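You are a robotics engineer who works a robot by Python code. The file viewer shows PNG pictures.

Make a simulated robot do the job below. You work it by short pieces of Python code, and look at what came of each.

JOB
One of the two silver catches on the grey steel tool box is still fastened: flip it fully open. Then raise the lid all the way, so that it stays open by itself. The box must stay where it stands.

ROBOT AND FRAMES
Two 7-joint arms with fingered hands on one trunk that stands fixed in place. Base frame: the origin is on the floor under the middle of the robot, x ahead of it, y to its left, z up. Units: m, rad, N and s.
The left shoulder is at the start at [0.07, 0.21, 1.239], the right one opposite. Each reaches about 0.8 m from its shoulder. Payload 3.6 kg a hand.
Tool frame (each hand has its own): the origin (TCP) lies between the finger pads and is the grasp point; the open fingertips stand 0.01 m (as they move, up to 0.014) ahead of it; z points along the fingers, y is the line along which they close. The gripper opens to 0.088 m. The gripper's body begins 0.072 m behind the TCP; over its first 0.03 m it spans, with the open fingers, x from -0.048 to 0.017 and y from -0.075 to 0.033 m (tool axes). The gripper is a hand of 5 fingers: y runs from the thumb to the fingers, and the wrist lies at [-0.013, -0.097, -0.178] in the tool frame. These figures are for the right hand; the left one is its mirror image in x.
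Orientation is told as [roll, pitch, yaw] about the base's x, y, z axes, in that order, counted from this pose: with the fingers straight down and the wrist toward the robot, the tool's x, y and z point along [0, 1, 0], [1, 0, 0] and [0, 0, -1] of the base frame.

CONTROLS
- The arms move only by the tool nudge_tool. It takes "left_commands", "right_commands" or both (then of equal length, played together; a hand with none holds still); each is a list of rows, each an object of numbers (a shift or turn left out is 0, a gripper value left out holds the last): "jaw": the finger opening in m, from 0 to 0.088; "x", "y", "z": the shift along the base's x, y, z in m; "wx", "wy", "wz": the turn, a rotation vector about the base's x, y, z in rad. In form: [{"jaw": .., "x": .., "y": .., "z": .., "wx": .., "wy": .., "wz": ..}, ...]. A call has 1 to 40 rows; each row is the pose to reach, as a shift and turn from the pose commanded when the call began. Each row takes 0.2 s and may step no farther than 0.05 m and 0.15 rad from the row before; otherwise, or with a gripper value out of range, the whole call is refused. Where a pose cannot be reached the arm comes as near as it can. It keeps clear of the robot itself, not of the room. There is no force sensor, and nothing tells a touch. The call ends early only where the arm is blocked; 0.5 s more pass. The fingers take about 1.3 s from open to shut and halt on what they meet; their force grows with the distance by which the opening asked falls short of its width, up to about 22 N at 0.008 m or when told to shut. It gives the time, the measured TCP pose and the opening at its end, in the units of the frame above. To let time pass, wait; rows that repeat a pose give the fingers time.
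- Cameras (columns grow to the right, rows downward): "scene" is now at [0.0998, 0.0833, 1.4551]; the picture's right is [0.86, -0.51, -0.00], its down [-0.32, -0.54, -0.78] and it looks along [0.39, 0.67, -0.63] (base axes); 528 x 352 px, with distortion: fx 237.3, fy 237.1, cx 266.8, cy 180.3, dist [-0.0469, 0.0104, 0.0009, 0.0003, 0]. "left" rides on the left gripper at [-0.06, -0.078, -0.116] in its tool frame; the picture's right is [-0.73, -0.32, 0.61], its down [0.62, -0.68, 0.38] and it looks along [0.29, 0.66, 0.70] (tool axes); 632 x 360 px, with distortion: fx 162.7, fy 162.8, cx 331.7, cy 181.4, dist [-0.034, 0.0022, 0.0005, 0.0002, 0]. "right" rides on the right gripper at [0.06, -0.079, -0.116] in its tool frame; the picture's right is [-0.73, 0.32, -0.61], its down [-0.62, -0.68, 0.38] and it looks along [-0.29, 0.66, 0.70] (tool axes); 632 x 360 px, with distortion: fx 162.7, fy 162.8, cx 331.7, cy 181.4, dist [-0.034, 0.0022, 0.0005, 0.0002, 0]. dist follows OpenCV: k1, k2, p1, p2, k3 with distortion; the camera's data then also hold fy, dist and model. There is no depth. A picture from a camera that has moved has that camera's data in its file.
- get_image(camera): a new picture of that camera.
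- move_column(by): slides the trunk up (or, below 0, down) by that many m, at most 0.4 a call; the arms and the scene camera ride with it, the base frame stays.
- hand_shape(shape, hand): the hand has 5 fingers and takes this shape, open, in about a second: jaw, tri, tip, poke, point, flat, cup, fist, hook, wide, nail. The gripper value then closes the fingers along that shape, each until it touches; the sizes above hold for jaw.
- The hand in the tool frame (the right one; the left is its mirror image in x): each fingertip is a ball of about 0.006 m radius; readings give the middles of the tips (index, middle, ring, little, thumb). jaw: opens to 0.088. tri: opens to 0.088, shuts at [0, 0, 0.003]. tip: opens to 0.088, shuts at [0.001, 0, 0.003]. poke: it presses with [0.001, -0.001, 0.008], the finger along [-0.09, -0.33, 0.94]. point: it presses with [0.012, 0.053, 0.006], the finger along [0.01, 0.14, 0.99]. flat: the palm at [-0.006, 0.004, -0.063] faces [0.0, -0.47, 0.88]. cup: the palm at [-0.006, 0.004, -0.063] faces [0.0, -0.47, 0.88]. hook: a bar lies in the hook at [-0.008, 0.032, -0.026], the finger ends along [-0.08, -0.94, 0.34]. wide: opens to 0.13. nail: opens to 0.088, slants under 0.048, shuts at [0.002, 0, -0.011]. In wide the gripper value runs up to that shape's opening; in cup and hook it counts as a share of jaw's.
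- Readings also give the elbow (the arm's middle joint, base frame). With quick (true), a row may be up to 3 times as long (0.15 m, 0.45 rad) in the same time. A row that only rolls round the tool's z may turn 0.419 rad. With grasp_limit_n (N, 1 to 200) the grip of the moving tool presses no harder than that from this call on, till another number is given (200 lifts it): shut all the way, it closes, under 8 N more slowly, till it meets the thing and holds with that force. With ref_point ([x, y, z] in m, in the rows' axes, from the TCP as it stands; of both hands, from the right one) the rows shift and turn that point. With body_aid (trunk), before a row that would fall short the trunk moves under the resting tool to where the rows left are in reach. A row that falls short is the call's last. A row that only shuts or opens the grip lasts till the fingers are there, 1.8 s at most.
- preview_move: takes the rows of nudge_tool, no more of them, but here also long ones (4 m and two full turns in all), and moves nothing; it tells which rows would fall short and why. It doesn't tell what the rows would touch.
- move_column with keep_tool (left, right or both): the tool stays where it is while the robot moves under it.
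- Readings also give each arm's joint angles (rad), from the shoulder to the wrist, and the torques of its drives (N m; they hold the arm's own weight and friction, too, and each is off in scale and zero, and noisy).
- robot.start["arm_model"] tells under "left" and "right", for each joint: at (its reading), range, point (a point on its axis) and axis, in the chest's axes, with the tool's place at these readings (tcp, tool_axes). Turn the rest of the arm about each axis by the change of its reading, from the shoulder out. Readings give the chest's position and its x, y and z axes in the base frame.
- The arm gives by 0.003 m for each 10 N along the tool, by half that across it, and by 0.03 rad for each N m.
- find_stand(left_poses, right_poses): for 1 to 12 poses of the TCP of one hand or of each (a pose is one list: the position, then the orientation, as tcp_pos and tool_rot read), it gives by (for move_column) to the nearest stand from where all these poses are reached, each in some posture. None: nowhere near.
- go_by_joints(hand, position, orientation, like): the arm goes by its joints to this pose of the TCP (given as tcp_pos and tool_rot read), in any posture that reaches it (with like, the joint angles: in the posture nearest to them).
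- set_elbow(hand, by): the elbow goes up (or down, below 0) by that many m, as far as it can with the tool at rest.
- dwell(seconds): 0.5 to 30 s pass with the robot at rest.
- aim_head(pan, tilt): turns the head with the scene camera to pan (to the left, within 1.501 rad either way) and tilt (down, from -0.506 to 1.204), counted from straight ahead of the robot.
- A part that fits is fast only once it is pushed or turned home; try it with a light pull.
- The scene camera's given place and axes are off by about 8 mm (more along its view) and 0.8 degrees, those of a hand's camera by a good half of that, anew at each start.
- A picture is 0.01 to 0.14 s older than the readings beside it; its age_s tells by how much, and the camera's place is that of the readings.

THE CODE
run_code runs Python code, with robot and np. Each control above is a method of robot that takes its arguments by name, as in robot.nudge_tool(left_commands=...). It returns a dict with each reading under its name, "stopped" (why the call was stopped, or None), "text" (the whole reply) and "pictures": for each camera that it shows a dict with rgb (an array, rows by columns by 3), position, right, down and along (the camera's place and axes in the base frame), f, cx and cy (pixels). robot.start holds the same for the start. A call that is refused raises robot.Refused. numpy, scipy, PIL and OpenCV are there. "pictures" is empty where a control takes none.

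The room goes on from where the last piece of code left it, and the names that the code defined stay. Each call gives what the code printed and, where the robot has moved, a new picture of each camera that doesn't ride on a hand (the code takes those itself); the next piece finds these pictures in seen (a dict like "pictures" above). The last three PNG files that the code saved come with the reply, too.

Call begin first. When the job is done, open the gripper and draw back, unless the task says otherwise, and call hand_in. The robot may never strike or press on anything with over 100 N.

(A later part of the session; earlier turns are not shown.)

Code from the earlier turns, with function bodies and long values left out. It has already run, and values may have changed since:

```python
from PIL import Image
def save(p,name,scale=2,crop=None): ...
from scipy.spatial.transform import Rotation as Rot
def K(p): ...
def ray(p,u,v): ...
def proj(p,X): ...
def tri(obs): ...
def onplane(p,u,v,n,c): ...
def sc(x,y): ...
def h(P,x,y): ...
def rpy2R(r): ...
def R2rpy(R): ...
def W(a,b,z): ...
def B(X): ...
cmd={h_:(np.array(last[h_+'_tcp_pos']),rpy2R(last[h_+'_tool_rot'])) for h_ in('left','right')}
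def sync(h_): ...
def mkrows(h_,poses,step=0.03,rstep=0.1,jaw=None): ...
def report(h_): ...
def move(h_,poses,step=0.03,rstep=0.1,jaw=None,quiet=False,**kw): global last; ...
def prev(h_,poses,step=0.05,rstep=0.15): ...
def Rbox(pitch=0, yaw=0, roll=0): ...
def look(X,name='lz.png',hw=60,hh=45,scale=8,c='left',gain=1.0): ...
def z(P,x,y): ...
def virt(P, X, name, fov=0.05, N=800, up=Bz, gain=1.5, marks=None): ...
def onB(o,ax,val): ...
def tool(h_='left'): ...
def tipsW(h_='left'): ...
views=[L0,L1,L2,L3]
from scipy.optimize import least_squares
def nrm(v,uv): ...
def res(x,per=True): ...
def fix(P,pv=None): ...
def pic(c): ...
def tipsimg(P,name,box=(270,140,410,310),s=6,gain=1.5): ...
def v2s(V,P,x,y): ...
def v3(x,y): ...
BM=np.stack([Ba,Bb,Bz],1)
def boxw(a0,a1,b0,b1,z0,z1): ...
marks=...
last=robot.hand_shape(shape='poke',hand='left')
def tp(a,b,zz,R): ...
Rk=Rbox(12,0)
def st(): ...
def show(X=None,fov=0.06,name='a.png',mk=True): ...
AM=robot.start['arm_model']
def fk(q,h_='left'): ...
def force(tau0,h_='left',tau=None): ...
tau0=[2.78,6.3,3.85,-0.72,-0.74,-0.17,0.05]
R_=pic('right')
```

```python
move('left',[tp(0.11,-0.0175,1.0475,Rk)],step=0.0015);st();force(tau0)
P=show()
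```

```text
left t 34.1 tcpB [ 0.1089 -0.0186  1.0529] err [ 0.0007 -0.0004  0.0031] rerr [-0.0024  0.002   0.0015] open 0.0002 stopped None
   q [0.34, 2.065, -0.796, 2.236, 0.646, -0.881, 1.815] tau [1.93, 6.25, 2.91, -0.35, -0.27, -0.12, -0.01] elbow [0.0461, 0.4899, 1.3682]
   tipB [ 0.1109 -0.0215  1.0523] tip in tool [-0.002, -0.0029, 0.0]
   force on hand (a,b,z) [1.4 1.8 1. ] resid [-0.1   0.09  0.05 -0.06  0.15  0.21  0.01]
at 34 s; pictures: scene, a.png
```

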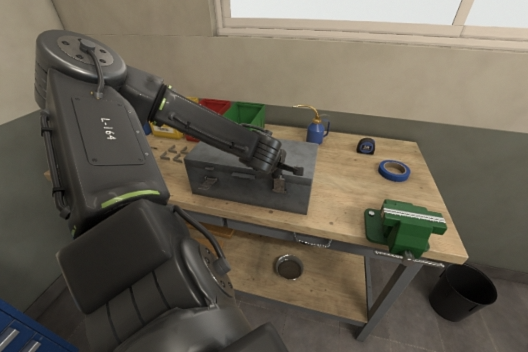

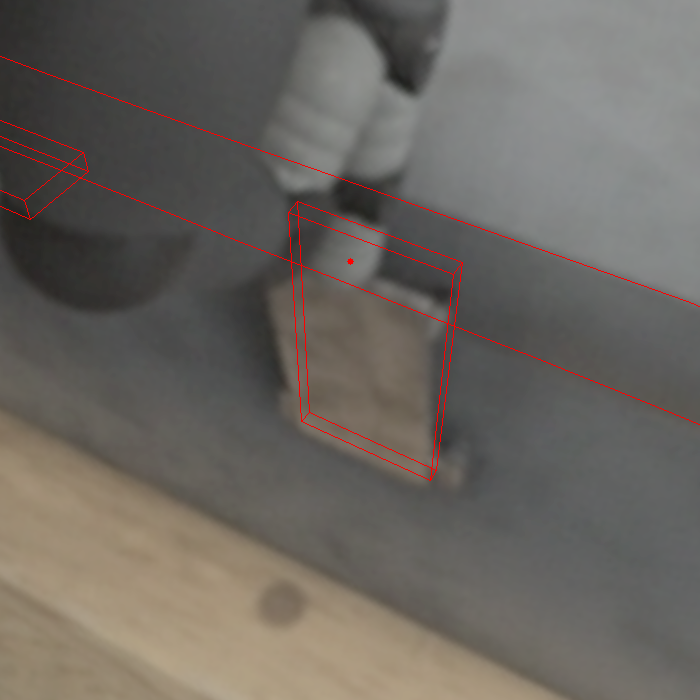

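```python
HB,HZ=-0.006,0.992
def cp(phi,r,off,a=0.11):
    f=np.radians(phi);return np.array([a,HB-r*np.sin(f)+off*np.cos(f),HZ+r*np.cos(f)+off*np.sin(f)])
def catchw(phi,a=0.11):
    s=[]
    for aa in(a-.015,a+.015):
        s.append([W(*cp(phi,r,o,aa)) for r,o in[(0,-.008),(.058,-.008),(.058,-.005),(0,-.005),(0,-.008)]])
    for o in(-.008,-.005): s.append([W(*cp(phi,.058,o,aa)) for aa in(a-.015,a+.015)])
    return s
move('left',[tp(0.11,-0.0165,1.062,Rk)],step=0.004);st();force(tau0)
P=pic('left')
ims=[virt(P,W(0.11,-0.02,1.03),None,0.045,500,marks=catchw(ph)+[[tipsW()[0]]])['drawn'] for ph in(8,12,16)]
Image.fromarray(np.concatenate(ims,1)).save('a.png')
```

```text
left t 35.4 tcpB [ 0.1078 -0.0178  1.065 ] err [-0.0004 -0.0006  0.0007] rerr [-0.0034  0.001  -0.0007] open 0.0002 stopped None
   q [0.349, 2.096, -0.775, 2.241, 0.695, -0.869, 1.787] tau [2.59, 6.71, 3.72, -1.29, -0.55, -0.07, -0.01] elbow [0.0428, 0.4851, 1.3752]
   tipB [ 0.1095 -0.0176  1.0624] tip in tool [-0.0017, -0.0004, 0.0026]
   force on hand (a,b,z) [ 0.9 -0.8  0.2] resid [-0.14  0.13  0.07 -0.09  0.25  0.3  -0.04]
at 35 s; pictures: scene, a.png
```

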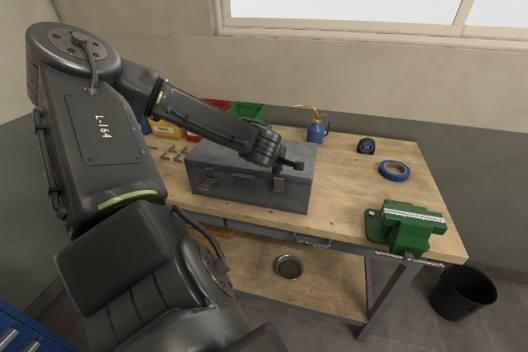

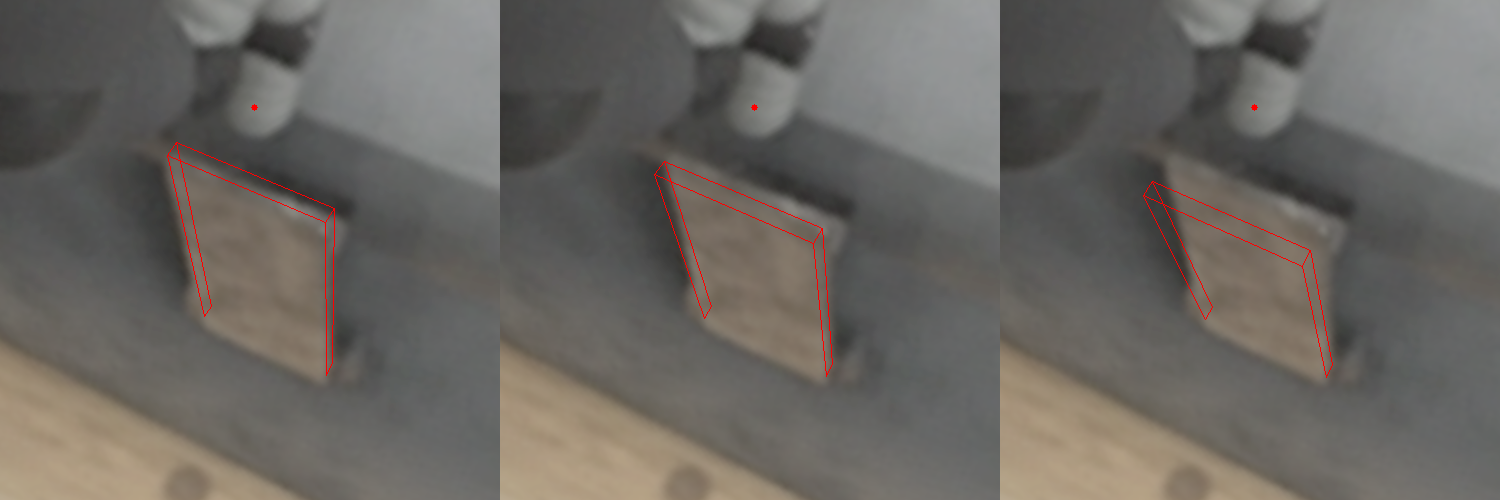

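```python
move('left',[tp(0.11,-0.0115,1.061,Rk),tp(0.11,-0.0115,1.0465,Rk)],step=0.004);st();force(tau0)
move('left',[tp(*cp(ph,0.0545,0.001),Rk) for ph in range(10,41,3)],step=0.005);st();force(tau0)
P=pic('left')
ims=[virt(P,W(0.11,-0.03,1.02),None,0.05,500,marks=catchw(ph)+[[tipsW()[0]]])['drawn'] for ph in(30,36,42)]
Image.fromarray(np.concatenate(ims,1)).save('a.png')
```

```text
left t 37.0 tcpB [ 0.1081 -0.0128  1.0504] err [-0.0001 -0.0006  0.0016] rerr [-0.0034  0.001  -0.0007] open 0.0002 stopped None
   q [0.318, 2.058, -0.782, 2.215, 0.644, -0.869, 1.815] tau [2.69, 6.27, 3.7, -0.86, -0.71, -0.14, 0.05] elbow [0.0517, 0.4928, 1.3643]
   tipB [ 0.1098 -0.0126  1.0478] tip in tool [-0.0017, -0.0004, 0.0026]
   force on hand (a,b,z) [ 0.1 -0.4  0.4] resid [ 0.02  0.02 -0.02 -0.01  0.03  0.06  0.  ]
left t 39.7 tcpB [ 0.1079 -0.0429  1.0385] err [-0.0003 -0.0019  0.0018] rerr [-0.0004  0.001   0.0013] open 0.0002 stopped None
   q [0.354, 2.068, -0.86, 2.321, 0.552, -0.923, 1.909] tau [1.91, 6.44, 3.48, -0.2, -0.38, -0.16, 0.0] elbow [0.0436, 0.4943, 1.3657]
   tipB [ 0.1097 -0.0407  1.0358] tip in tool [-0.0018, 0.0016, 0.0031]
   force on hand (a,b,z) [1.1 2.2 0. ] resid [-0.39  0.13  0.29 -0.03  0.08  0.09  0.  ]
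at 40 s; pictures: scene, a.png
```

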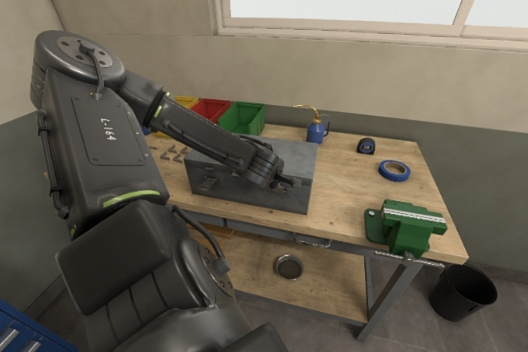

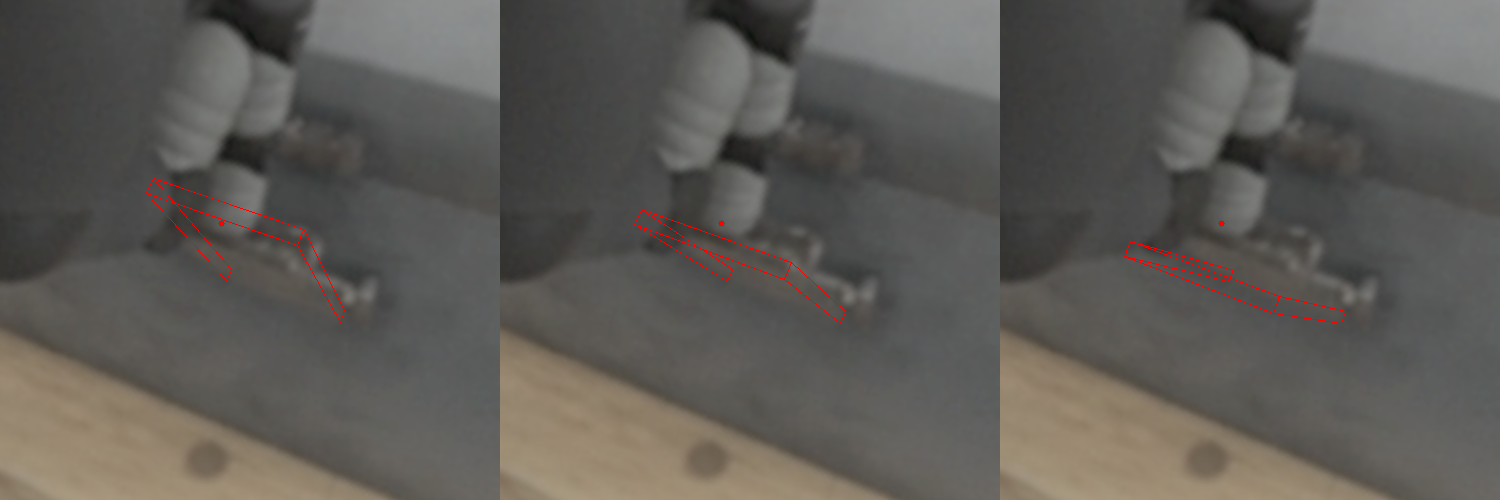

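```python
move('left',[tp(*cp(ph,0.0545,0.001),Rk) for ph in range(43,62,3)],step=0.005);st();force(tau0)
move('left',[tp(*cp(ph,0.0545,0.001),Rk) for ph in range(64,74,3)],step=0.005);st();force(tau0)
move('left',[tp(*cp(ph,0.0545,0.001),Rk) for ph in range(76,83,3)],step=0.005);st();force(tau0)
P=pic('left')
ims=[virt(P,W(0.11,-0.035,1.0),None,0.05,500,marks=catchw(ph)+[[tipsW()[0]]])['drawn'] for ph in(72,78,84)]
Image.fromarray(np.concatenate(ims,1)).save('a.png')
```

```text
left t 41.8 tcpB [ 0.1086 -0.0548  1.0241] err [ 0.0004 -0.0009  0.0025] rerr [-0.0004  0.001   0.0013] open 0.0002 stopped None
   q [0.36, 2.042, -0.908, 2.356, 0.475, -0.962, 1.963] tau [1.6, 5.92, 3.58, 0.23, -0.56, -0.27, 0.02] elbow [0.046, 0.4938, 1.3573]
   tipB [ 0.1113 -0.0615  1.0233] tip in tool [-0.0027, -0.0067, -0.0006]
   force on hand (a,b,z) [0.3 2.5 0.7] resid [-0.56  0.05  0.42  0.06 -0.17 -0.23  0.01]
left t 43.1 tcpB [ 0.1074 -0.0593  1.0126] err [-0.0008 -0.0008  0.0014] rerr [-0.0004  0.001   0.0013] open 0.0002 stopped None
   q [0.356, 2.019, -0.939, 2.363, 0.428, -0.979, 1.993] tau [1.48, 5.85, 3.43, 0.43, -0.56, -0.34, 0.0] elbow [0.0467, 0.4973, 1.3502]
   tipB [ 0.1097 -0.0577  1.0094] tip in tool [-0.0023, 0.0009, 0.0035]
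   force on hand (a,b,z) [0.5 3.1 0.6] resid [-0.56  0.01  0.42  0.08 -0.24 -0.32 -0.  ]
left t 44.1 tcpB [ 0.1086 -0.0603  1.0046] err [0.0004 0.0002 0.0017] rerr [-0.0014  0.001  -0.0007] open 0.0002 stopped None
   q [0.353, 1.997, -0.953, 2.361, 0.398, -0.993, 2.007] tau [1.86, 5.84, 2.98, 0.38, -0.61, -0.42, 0.03] elbow [0.0508, 0.4992, 1.3442]
   tipB [ 0.1103 -0.0594  1.0017] tip in tool [-0.0017, 0.0003, 0.003]
   force on hand (a,b,z) [0.8 3.2 0.5] resid [-0.12 -0.09  0.06  0.1  -0.31 -0.35  0.04]
at 44 s; pictures: scene, a.png
```

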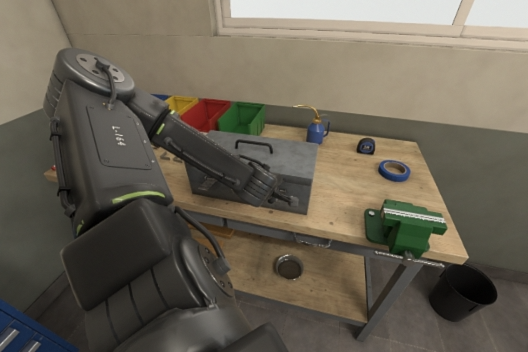

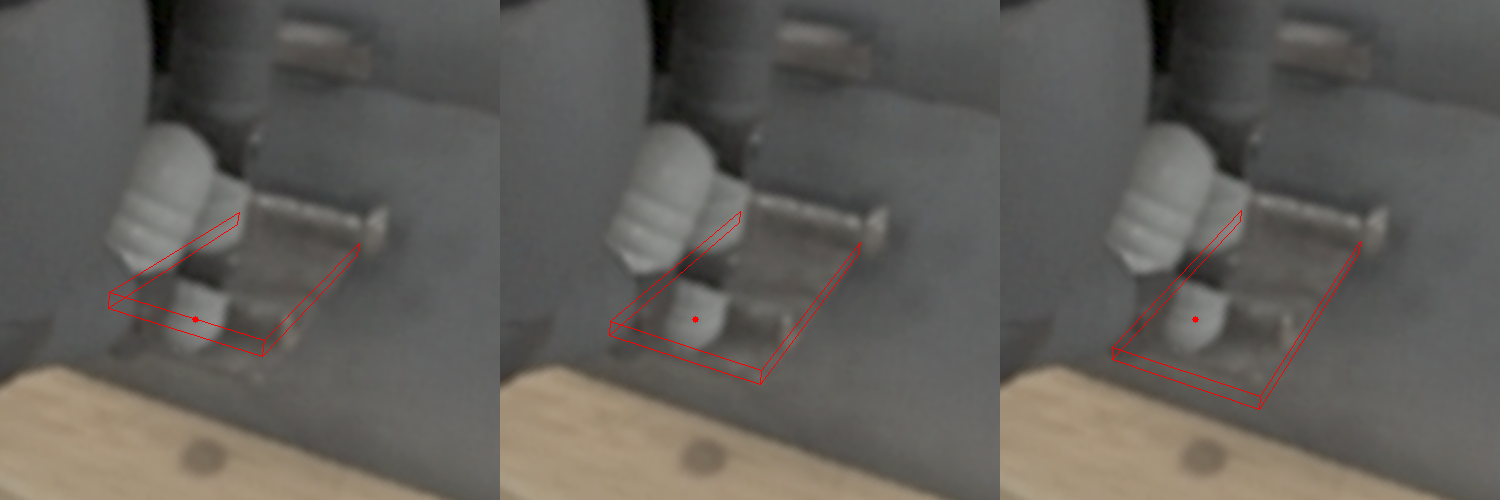

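```python
tau1=list(last['left_joint torques'])
def forcev(tau0,h_='left'):
    q=last[h_+'_joint angles'];P,R,pts,axs=fk(q,h_)
    Jv=np.cross(axs,P-pts);d=np.array(last[h_+'_joint torques'])-np.array(tau0)
    return np.linalg.lstsq(Jv,-d,rcond=None)[0]@BM
for ph in range(85,104,3):
    move('left',[tp(*cp(ph,0.0545,0.001),Rk)],step=0.005,quiet=True)
    F=forcev(tau1);print(ph,B(tipsW()[0]),last['left_fingertips'][0],F.round(1),(tool()[0]-cmd['left'][0])@BM)
    if np.linalg.norm(F)>3.5 or last['stopped']: break
P=pic('left')
ims=[virt(P,W(0.11,-0.035,0.99),None,0.05,500,marks=catchw(p_)+[[tipsW()[0]]])['drawn'] for p_ in(ph-14,ph-8,ph-2)]
Image.fromarray(np.concatenate(ims,1)).save('a.png')
```

```text
85 [ 0.1105 -0.0609  0.9993] [-0.0017, 0.0003, 0.003] [-0.1 -0.4  1.3] [ 0.0006 -0.0009  0.0021]
88 [ 0.1115 -0.0602  0.9996] [-0.0026, 0.0013, 0.0027] [-0.3 -0.2  5.6] [ 0.0007 -0.0009  0.0048]
at 45 s; pictures: scene, a.png
```

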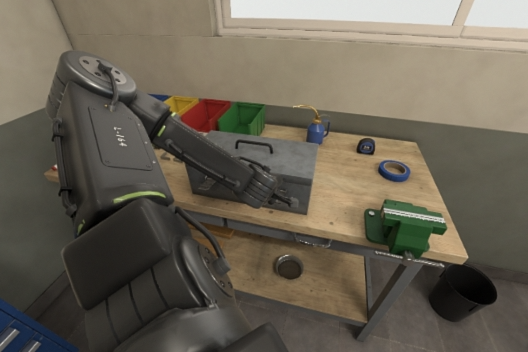

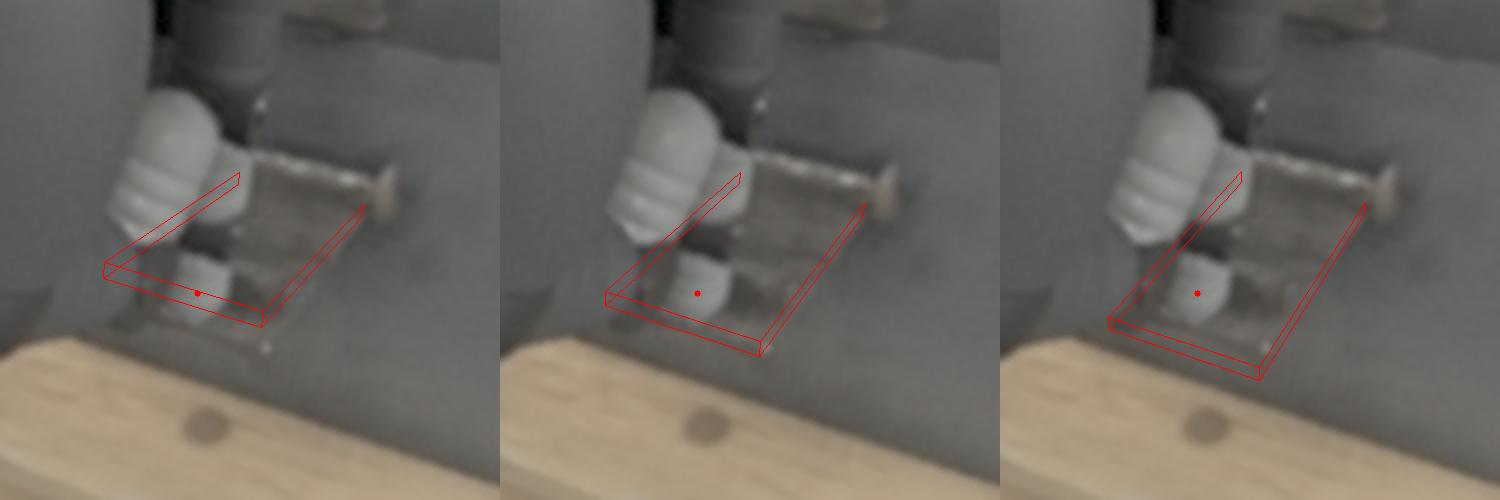

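```python
move('left',[tp(0.11,-0.061,1.015,Rk),tp(0.11,-0.06,1.07,Rk),tp(0.11,-0.03,1.10,Rk)],step=0.015)
last=robot.hand_shape(shape='jaw',hand='left');print(last['left_fingertips'],last['left_opening'])
P1=pic('left');save(P1,'l.png')
ims=[virt(P1,W(a_,-0.035,1.0),None,0.05,500,marks=catchw(81,a_))['drawn'] for a_ in(-0.11,0.11)]
Image.fromarray(np.concatenate(ims,1)).save('a.png')
S=pic('scene');save(S,'s.png',5,(160,100,360,240))
```

```text
left t 47.5 tcpB [ 0.1094 -0.0321  1.1034] err [ 0.0012 -0.0014  0.0011] rerr [-0.0024  0.002   0.0005] open 0.0002 stopped None
   q [0.356, 2.236, -0.717, 2.292, 0.836, -0.826, 1.756] tau [2.14, 6.05, 3.69, -1.91, -0.73, -0.14, 0.06] elbow [0.0304, 0.4623, 1.4083]
[[-0.005, 0.0478, 0.0027], [0.0086, 0.0424, 0.0035], [0.0226, 0.0414, 0.0019], [0.0362, 0.0398, -0.0122], [-0.0009, -0.047, 0.0015]] 0.0787
at 48 s; pictures: scene, l.png, a.png, s.png
```

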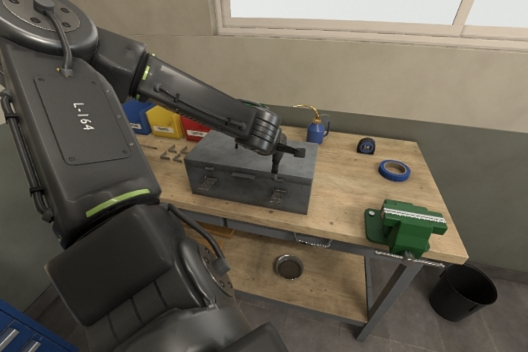

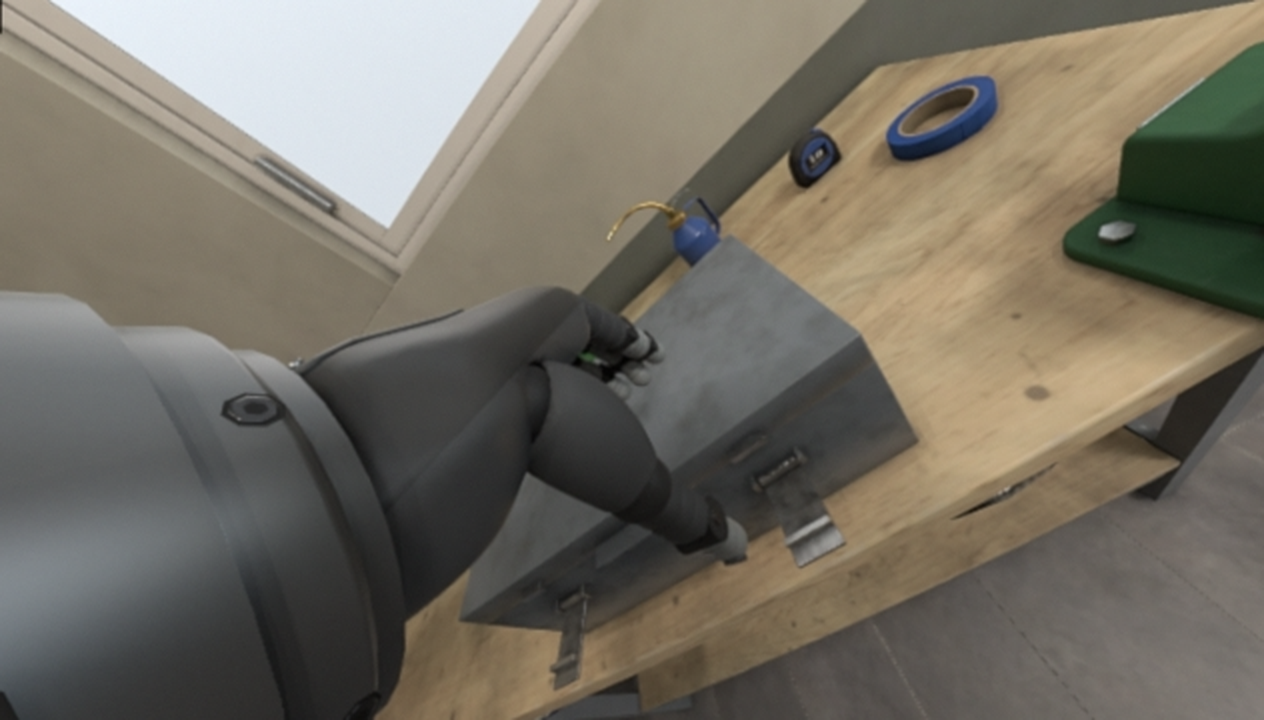

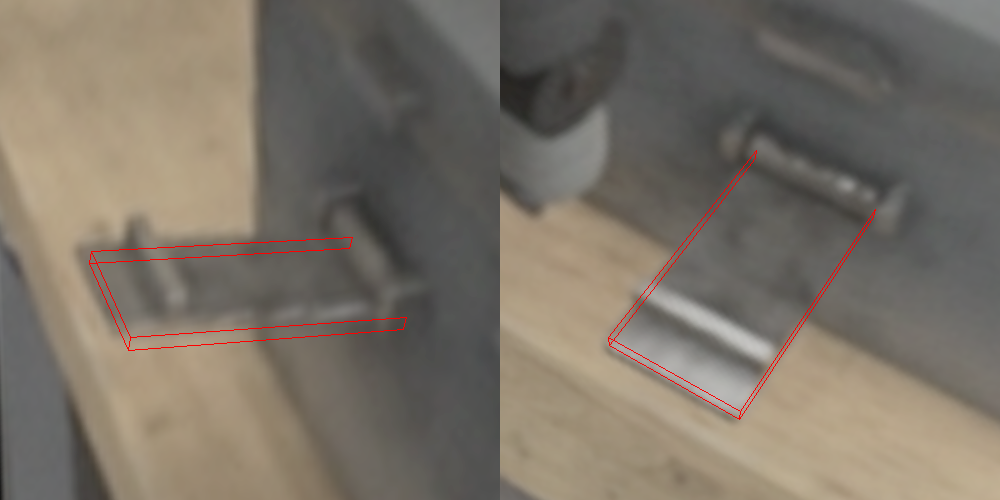

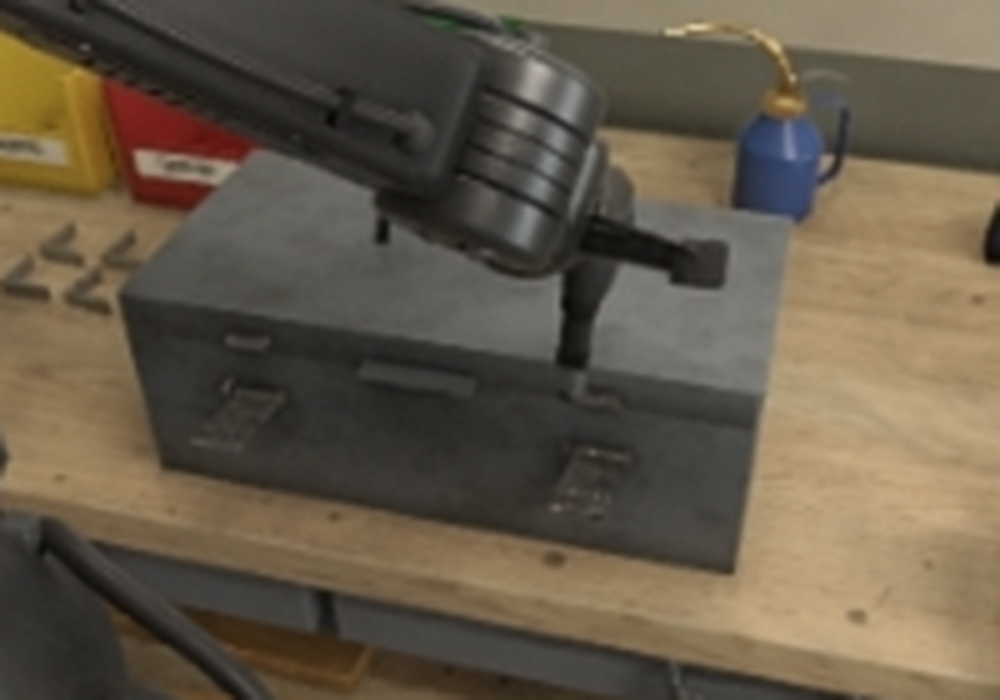

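```python
# depth of the box from several views
for i in(1,2,7,10,11):
    pass
Vs=[virt(views[i],W(0.2,0.19,1.04),None,0.05,400,marks=boxw(-.2,.2,0,0.19,0.903,1.048)) for i in(2,11,9)]
Image.fromarray(np.concatenate([v['drawn'] for v in Vs],1)).save('a.png')
LH=np.array([0.192,1.023])  # lid hinge (b,z)
def lidpt(th,u,w,a=0.0):
    t=np.radians(th);du=u-LH[0]
    return np.array([a,LH[0]+du*np.cos(t)+w*np.sin(t),LH[1]-du*np.sin(t)+w*np.cos(t)])
def P6(P,R): return [float(x) for x in np.r_[P,R2rpy(R)]]
pl=[(0,-0.0,0.02,70),(15,0.015,0.012,70),(30,0.02,0.012,60),(60,0.02,0.012,45),(80,0.02,0.015,35),(100,0.025,0.02,28),(110,0.025,0.02,25)]
poses=[(W(*lidpt(th,u,w,0.01)),Rbox(pt)) for th,u,w,pt in pl]
print(robot.find_stand(left_poses=[P6(*q) for q in poses])['text'])
prev('left',[(W(0.01,-0.08,1.10),Rbox(40)),(W(0.01,-0.06,1.04),Rbox(70))]+poses,step=0.1,rstep=0.3)
```

```text
by: None
left hand would fall short: row 2, 3 (row 2: joint 4 at its end (1 is at the shoulder); short by 0.04 m and 0.175 rad; another posture of the arm reaches the last pose; with body_aid the robot looks for a place from which the rows are in reach)
left fingertips at the last pose, as now bent (base frame): [[0.559, 0.82, 1.193], [0.548, 0.829, 1.192], [0.539, 0.839, 1.194], [0.521, 0.84, 1.204], [0.493, 0.761, 1.152]]
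at 48 s; pictures: scene, a.png
```

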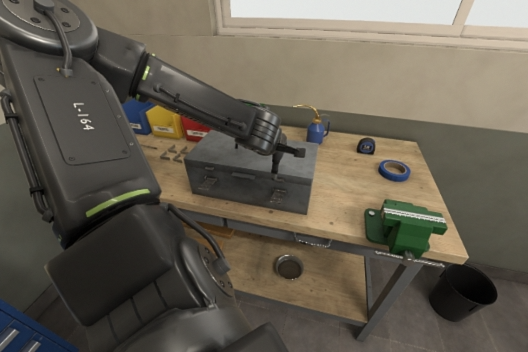

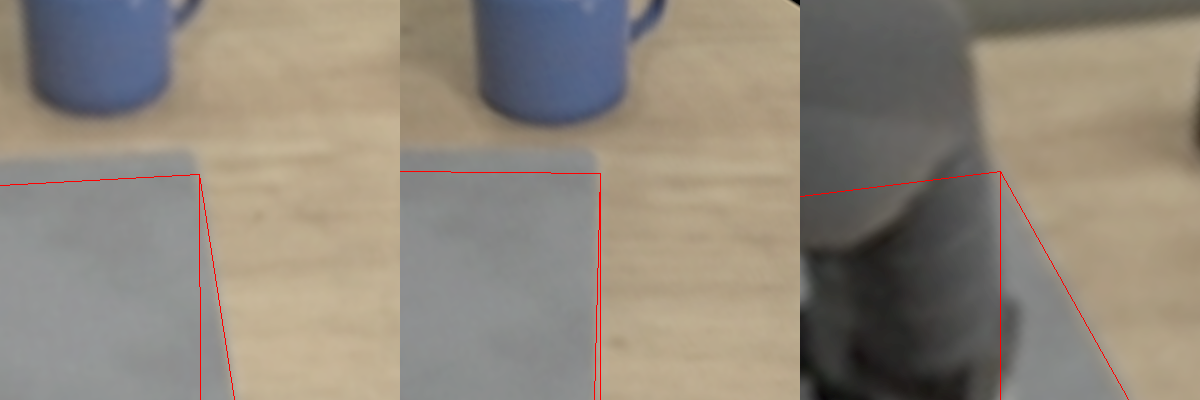

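```python
LH=np.array([0.202,1.023])
rng=np.array(AM['left']['range'])
C0=np.array([0.0025,0.003,1.238])
def ik(P,R,dz,q0,reg=0.0):
    tgt=P-C0-[0,0,dz]
    def f(q):
        p,Rq,_,_=fk(q);return np.r_[(p-tgt)*5,Rot.from_matrix(Rq@R.T).as_rotvec(),1e-3*(q-q0)]
    s=least_squares(f,np.clip(q0,rng[:,0]+.03,rng[:,1]-.03),bounds=(rng[:,0]+.02,rng[:,1]-.02),max_nfev=60)
    return s.x,np.linalg.norm(s.fun[:6])
rs=np.random.RandomState(0)
import time;t0=time.time()
for dz in(0,-0.1,-0.2):
  for pt in(55,70):
    P,R=W(0.01,-0.03,1.04),Rbox(pt);out=[]
    for k in range(6):
        q,e=ik(P,R,dz,rs.uniform(rng[:,0],rng[:,1]) if k else np.array(last['left_joint angles']))
        if e<0.003: out.append((q.round(2),B(fk(q)[2][3]+C0+[0,0,dz]).round(2)))
    print(dz,pt);[print('   ',*o) for o in out]
print(time.time()-t0)
```

```text
0 55
    [ 0.85  1.98 -1.84  2.25 -0.75 -1.39  2.49] [-0.16 -0.31  1.3 ]
    [-0.42  0.09  0.97  2.25  0.26 -0.44  0.16] [-0.01 -0.5   0.96]
    [ 1.92  2.38 -2.37  2.25 -0.82 -0.86  1.93] [-0.19 -0.44  1.15]
0 70
    [ 1.67  2.06 -2.52  2.12 -1.13 -1.39  2.36] [-0.18 -0.36  1.2 ]
    [ 0.05 -0.21  1.3   2.12  1.43 -0.53 -1.36] [ 0.14 -0.47  0.93]
    [ 0.81 -0.17  1.93  2.12  1.17 -1.29 -1.61] [ 0.27 -0.33  1.02]
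    [-0.41  0.02  0.93  2.12 -1.27 -0.    1.62] [ 0.01 -0.52  0.95]
-0.1 55
    [ 1.02  2.27 -1.65  2.42 -0.55 -1.1   2.27] [-0.18 -0.39  1.23]
    [ 0.75 -0.04  1.51  2.42  0.53 -1.39 -0.98] [ 0.24 -0.3   0.91]
    [ 0.59  2.28 -1.44  2.42 -0.56 -1.25  2.54] [-0.14 -0.35  1.29]
    [-0.3   0.27  1.11  2.42 -2.78  0.83 -2.98] [-0.02 -0.44  0.86]
-0.1 70
    [ 1.11  2.15 -1.87  2.34 -0.89 -1.37  2.37] [-0.18 -0.37  1.2 ]
    [ 2.08  2.53 -2.23  2.34 -0.9  -0.75  1.82] [-0.18 -0.47  1.01]
    [-0.87  0.49  0.91  2.34  2.35  0.58 -1.56] [-0.15 -0.48  0.96]
    [-0.99  0.57  0.91  2.34  2.27  0.69 -1.4 ] [-0.17 -0.47  0.99]
-0.2 55
    [ 1.13  2.44 -1.32  2.46 -0.11 -0.87  1.97] [-0.19 -0.44  1.14]
    [2.95 0.26 1.94 2.46 2.69 1.3  0.24] [ 0.08 -0.34  1.32]
    [-1.06  0.76  1.47  2.46  0.28 -0.93  1.04] [-0.19 -0.42  0.94]
    [ 0.26  0.43  1.16  2.46  0.43 -1.39 -0.15] [ 0.05 -0.3   0.78]
-0.2 70
    [ 0.87  2.38 -1.42  2.45 -0.62 -1.22  2.4 ] [-0.17 -0.41  1.17]
    [-0.27  0.42  1.15  2.45 -2.84  0.75 -2.84] [-0.05 -0.4   0.78]
    [-0.38  0.46  1.16  2.45  0.22 -0.72  0.45] [-0.07 -0.41  0.79]
    [ 0.65  2.41 -1.34  2.45  2.53  1.32 -0.59] [-0.14 -0.39  1.21]
4.348363637924194
at 48 s; pictures: none, as the robot has not moved
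```

```python
def ikm(P,R,dz,q0,wq=0.02,wl=0.01):
    tgt=P-C0-[0,0,dz]
    def f(q):
        p,Rq,_,_=fk(q);m=np.minimum(q-rng[:,0],rng[:,1]-q)
        return np.r_[(p-tgt)*20,4*Rot.from_matrix(Rq@R.T).as_rotvec(),wq*(q-q0),wl*np.maximum(0,0.35-m)*10]
    s=least_squares(f,np.clip(q0,rng[:,0]+.02,rng[:,1]-.02),bounds=(rng[:,0]+.01,rng[:,1]-.01),max_nfev=80)
    return s.x,np.linalg.norm(s.fun[:3])/20,np.linalg.norm(s.fun[3:6])/4
TH=[0,15,30,45,60,75,90,100,110]
PT=[65,65,58,52,45,38,32,28,25]
for q0,dz in[([-0.42,0.09,0.97,2.25,0.26,-0.44,0.16],0),([-0.42,0.09,0.97,2.25,0.26,-0.44,0.16],0.05),([1.92,2.38,-2.37,2.25,-0.82,-0.86,1.93],0),([1.92,2.38,-2.37,2.25,-0.82,-0.86,1.93],-0.05)]:
    q=np.array(q0);print('dz',dz)
    for th,pt in zip(TH,PT):
        q,ep,er=ikm(W(*lidpt(th,0.02 if th else 0,0.012,0.01)),Rbox(pt),dz,q)
        print('  ',th,pt,q.round(2),round(ep,4),round(er,3),B(fk(q)[2][3]+C0+[0,0,dz]).round(2))
```

```text
dz 0
   0 65 [-0.35  0.11  0.93  2.07  0.23 -0.14  0.13] 0.0 0.0 [ 0.   -0.49  0.95]
   15 65 [-0.26  0.23  0.96  2.08  0.23 -0.3   0.14] 0.0 0.0 [-0.   -0.44  0.95]
   30 58 [-0.2   0.4   0.98  2.11  0.26 -0.63  0.19] 0.0 0.0 [-0.02 -0.39  0.97]
   45 52 [-0.11  0.6   0.95  2.03  0.3  -0.86  0.23] 0.0 0.0 [-0.04 -0.33  1.  ]
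   60 45 [ 0.    0.81  0.87  1.86  0.36 -1.01  0.26] 0.0 0.0 [-0.05 -0.28  1.04]
   75 38 [ 0.16  1.02  0.7   1.6   0.45 -1.06  0.28] 0.0 0.0 [-0.06 -0.24  1.1 ]
   90 32 [ 0.51  1.13  0.38  1.27  0.51 -1.03  0.21] 0.0 0.0 [-0.04 -0.21  1.15]
   100 28 [ 0.88  1.09  0.16  0.98  0.48 -1.01  0.06] 0.0 0.0 [-0.   -0.18  1.17]
   110 25 [ 1.28  1.01  0.    0.57  0.38 -0.9  -0.12] 0.0 0.0 [ 0.03 -0.16  1.22]
dz 0.05
   0 65 [-0.36  0.08  0.89  1.93  0.21  0.03  0.11] 0.0 0.0 [ 0.01 -0.49  1.  ]
   15 65 [-0.28  0.17  0.92  1.97  0.22 -0.13  0.13] 0.0 0.0 [ 0.   -0.46  1.  ]
   30 58 [-0.23  0.31  0.94  2.04  0.24 -0.47  0.17] 0.0 0.0 [-0.01 -0.41  1.01]
   45 52 [-0.14  0.49  0.93  1.99  0.27 -0.71  0.2 ] 0.0 0.0 [-0.03 -0.36  1.03]
   60 45 [-0.03  0.7   0.87  1.85  0.32 -0.89  0.23] 0.0 0.0 [-0.04 -0.3   1.07]
   75 38 [ 0.12  0.89  0.74  1.61  0.39 -0.98  0.23] 0.0 0.0 [-0.04 -0.26  1.12]
   90 32 [ 0.4   1.02  0.49  1.29  0.45 -0.97  0.18] 0.0 0.0 [-0.03 -0.22  1.16]
   100 28 [ 0.7   1.03  0.29  1.02  0.46 -0.94  0.07] 0.0 0.0 [-0.   -0.19  1.19]
   110 25 [ 1.07  0.99  0.14  0.64  0.4  -0.84 -0.11] 0.0 0.0 [ 0.03 -0.17  1.24]
dz 0
   0 65 [ 1.87  2.15 -2.5   2.07 -1.06 -1.12  2.26] 0.0 0.0 [-0.18 -0.38  1.17]
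   15 65 [ 1.71  2.09 -2.25  2.08 -0.9  -1.07  2.23] 0.0 0.0 [-0.18 -0.36  1.2 ]
   30 58 [ 1.63  2.11 -1.96  2.12 -0.55 -0.89  2.  ] 0.0 0.0 [-0.19 -0.36  1.22]
   45 52 [ 1.53  2.05 -1.7   2.03 -0.19 -0.78  1.77] 0.0 0.0 [-0.18 -0.35  1.24]
   60 45 [ 1.43  1.95 -1.47  1.86  0.21 -0.7   1.46] 0.0 0.0 [-0.17 -0.32  1.25]
   75 38 [ 1.41  1.79 -1.31  1.6   0.59 -0.69  1.07] 0.0 0.0 [-0.14 -0.28  1.25]
   90 32 [ 1.46  1.6  -1.25  1.27  0.85 -0.72  0.7 ] 0.0 0.0 [-0.1  -0.23  1.25]
   100 28 [ 1.52  1.43 -1.22  0.98  0.98 -0.75  0.45] 0.0 0.0 [-0.06 -0.2   1.25]
   110 25 [ 1.59  1.22 -1.18  0.57  1.09 -0.72  0.14] 0.0 0.0 [-0.   -0.17  1.25]
dz -0.05
   0 65 [ 1.75  2.2  -2.27  2.18 -0.94 -1.06  2.16] 0.0 0.0 [-0.19 -0.39  1.14]
   15 65 [ 1.73  2.17 -2.08  2.17 -0.76 -0.95  2.06] 0.0 0.0 [-0.19 -0.38  1.15]
   30 58 [ 1.61  2.14 -1.77  2.16 -0.35 -0.84  1.83] 0.0 0.0 [-0.19 -0.37  1.18]
   45 52 [ 1.49  2.07 -1.51  2.05  0.03 -0.76  1.59] 0.0 0.0 [-0.18 -0.35  1.2 ]
   60 45 [ 1.4   1.94 -1.29  1.84  0.42 -0.73  1.26] 0.0 0.0 [-0.17 -0.31  1.21]
   75 38 [ 1.4   1.76 -1.15  1.56  0.73 -0.78  0.87] 0.0 0.0 [-0.14 -0.27  1.21]
   90 32 [ 1.49  1.54 -1.08  1.21  0.88 -0.86  0.53] 0.0 0.0 [-0.09 -0.22  1.2 ]
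   100 28 [ 1.58  1.36 -1.05  0.9   0.93 -0.88  0.3 ] 0.0 0.0 [-0.04 -0.19  1.2 ]
   110 25 [ 1.76  1.1  -1.04  0.39  0.96 -0.81 -0.03] 0.0 0.0 [ 0.03 -0.17  1.23]
at 48 s; pictures: none, as the robot has not moved
```

```python
move('left',[(W(0.01,-0.05,1.17),Rbox(20))],jaw=0.06)
last=robot.move_column(by=-0.05);sync('left');sync('right');report('left')
last=robot.set_elbow(hand='left',by=-0.15);report('left');print(last['text'][:200])
prev('left',[(W(0.01,-0.055,1.11),Rbox(45)),(W(0.01,-0.055,1.07),Rbox(65))])
```

```text
left t 50.1 tcpB [ 0.0099 -0.0507  1.1722] err [-0.0001 -0.0007  0.0022] rerr [-0.0061  0.     -0.0029] open 0.0612 stopped None
   q [0.77, 2.524, -1.059, 2.332, 0.871, -0.586, 1.491] tau [-1.28, 4.4, 4.06, -2.44, -0.47, 0.14, -0.02] elbow [-0.0872, 0.4068, 1.4186]
left t 51.4 tcpB [ 0.0109 -0.0511  1.1232] err [0. 0. 0.] rerr [0. 0. 0.] open 0.0612 stopped None
   q [0.785, 2.517, -1.061, 2.334, 0.88, -0.599, 1.473] tau [-0.86, 3.98, 3.69, -2.23, -0.63, 0.0, 0.03] elbow [-0.0846, 0.4107, 1.3661]
left t 52.8 tcpB [ 0.0102 -0.0511  1.1225] err [-0.0008  0.0001 -0.0007] rerr [ 0.008   0.0019 -0.0003] open 0.0612 stopped None
   q [1.429, 2.299, -1.236, 2.334, 0.984, -1.044, 1.031] tau [-1.26, 0.44, 4.48, -0.44, -0.76, 0.41, 0.0] elbow [-0.1119, 0.4569, 1.2227]
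clock: 52.8
left_tcp_pos: [0.2982, 0.5678, 1.1225]
left_tool_rot: [0.004, -0.351, 0.778]
left_opening: 0.0612
left_shape: jaw
left_fingertips: [[-0.0054, 0.0355, 0.0032], [0.0082, 0.0358, 0.0025], [0.
every row is in reach
left fingertips at the last pose, as now bent (base frame): [[0.311, 0.574, 1.1], [0.301, 0.584, 1.1], [0.289, 0.593, 1.102], [0.273, 0.595, 1.108], [0.286, 0.557, 1.034]]
at 53 s; pictures: scene
```

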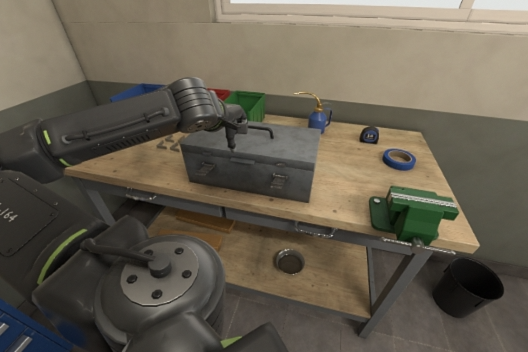

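```python
Ryaw=Rot.from_rotvec([0,0,np.radians(50)]).as_matrix()
rp=[(cmd['right'][0]+np.array([0.10,0.0,0]),Ryaw@cmd['right'][1])]
prev('right',rp)
move('left',[(W(0.005,-0.055,1.11),Rbox(45)),(W(0.005,-0.05,1.06),Rbox(66)),(W(0.005,-0.04,1.04),Rbox(66))],jaw=0.05,step=0.02,rstep=0.07)
print(np.array([B(t) for t in tipsW()]))
P=pic('left');save(P,'l.png')
virt(P,W(0.0,-0.02,1.03),'a.png',0.07,700,marks=marks[6:]+[[t] for t in tipsW()]);
```

```text
every row is in reach
right fingertips at the last pose, as now bent (base frame): [[0.535, 0.085, 1.33], [0.546, 0.076, 1.329], [0.557, 0.067, 1.332], [0.566, 0.058, 1.348], [0.475, 0.006, 1.331]]
left t 56.4 tcpB [ 0.0053 -0.0395  1.0396] err [ 0.0003  0.0005 -0.0004] rerr [ 0.0041 -0.004  -0.0031] open 0.0503 stopped None
   q [1.981, 2.501, -2.337, 2.299, -1.04, -0.826, 1.99] tau [-2.51, -3.16, 3.95, 3.4, -0.61, -0.56, -0.01] elbow [-0.1355, 0.4103, 1.0762]
[[ 0.0101 -0.0239  1.0662]
 [-0.0041 -0.0233  1.0658]
 [-0.0186 -0.0271  1.0688]
 [-0.0309 -0.0345  1.0736]
 [ 0.0047 -0.0494  1.0098]]
at 56 s; pictures: scene, l.png, a.png
```

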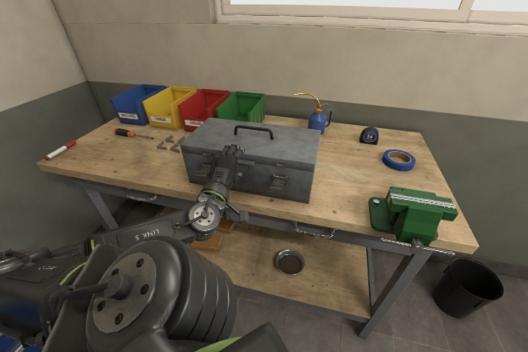

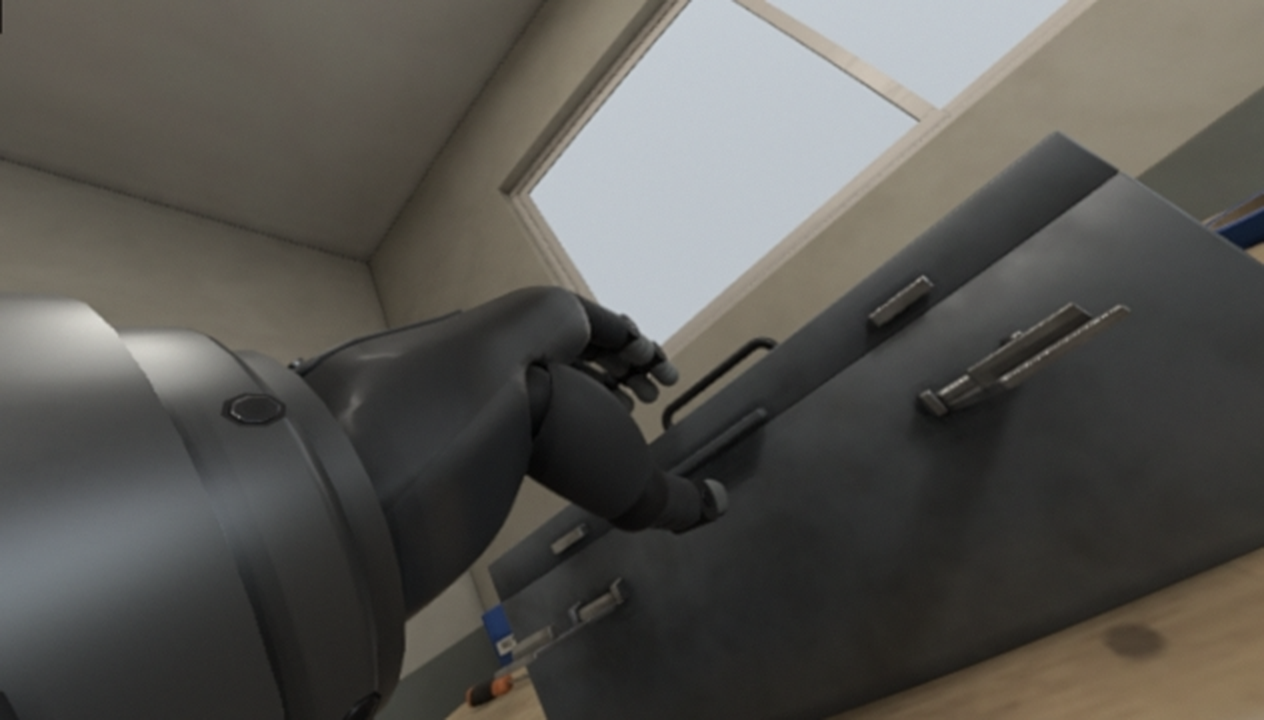

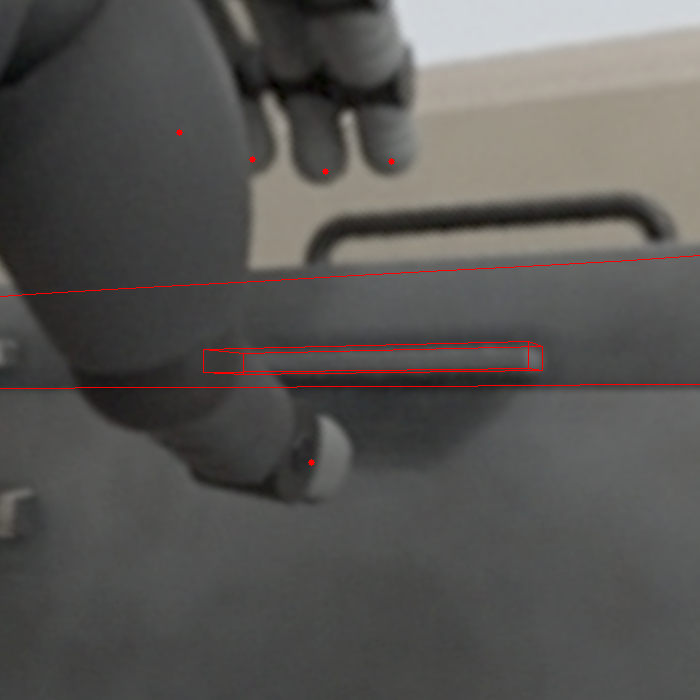

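```python
move('right',rp,step=0.04)
tauL=list(last['left_joint torques'])
move('left',[(W(0.007,-0.015,1.041),Rbox(66))],step=0.008);tauL=list(last['left_joint torques'])
move('left',[(W(0.007,-0.002,1.042),Rbox(66))],step=0.004);print(forcev(tauL))
print(np.array([B(t) for t in tipsW()]))
def both(X,fov=0.07,mk=[],fr=0.2):
    P=pic('left');Q=pic('right')
    v1=virt(P,X,None,fov,700,marks=mk+[[t] for t in tipsW()]);v2=virt(Q,X,None,fr,700,marks=mk)
    Image.fromarray(np.concatenate([v1['drawn'],v2['drawn']],1)).save('a.png');return P,Q
P,Q=both(W(0,-0.01,1.03));save(Q,'r.png')
```

```text
right t 59.6 tcpB [ 0.5295 -0.2727  1.3344] err [ 0.0001 -0.0018  0.0027] rerr [-0.0033  0.0037 -0.0067] open 0.0879 stopped None
   q [2.337, 0.244, -1.688, 1.183, -0.983, 1.271, -2.998] tau [13.22, 1.63, 4.6, -2.83, 0.0, -0.35, 0.01] elbow [0.2923, -0.2583, 1.3951]
left t 60.9 tcpB [ 0.0055 -0.0154  1.0386] err [-0.0015 -0.0004 -0.0024] rerr [ 0.0031 -0.0032 -0.0022] open 0.0503 stopped None
   q [1.895, 2.347, -2.314, 2.231, -0.997, -0.932, 2.073] tau [-1.99, -2.83, 4.53, 2.84, -0.65, -0.61, 0.04] elbow [-0.1127, 0.4426, 1.1073]
left t 62.1 tcpB [ 0.0055 -0.0015  1.0398] err [-0.0015  0.0005 -0.0022] rerr [ 0.0031 -0.0032 -0.0022] open 0.0503 stopped None
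   q [1.852, 2.278, -2.29, 2.192, -0.97, -0.967, 2.114] tau [-1.02, -2.73, 4.27, 2.2, -0.72, -0.6, 0.03] elbow [-0.1014, 0.4574, 1.1189]
[ 0.2664 -2.6797  0.3736]
[[ 0.0104  0.0141  1.0664]
 [-0.0038  0.0147  1.066 ]
 [-0.0183  0.0109  1.069 ]
 [-0.0307  0.0035  1.0738]
 [ 0.0049 -0.0115  1.01  ]]
at 62 s; pictures: scene, a.png, r.png
```

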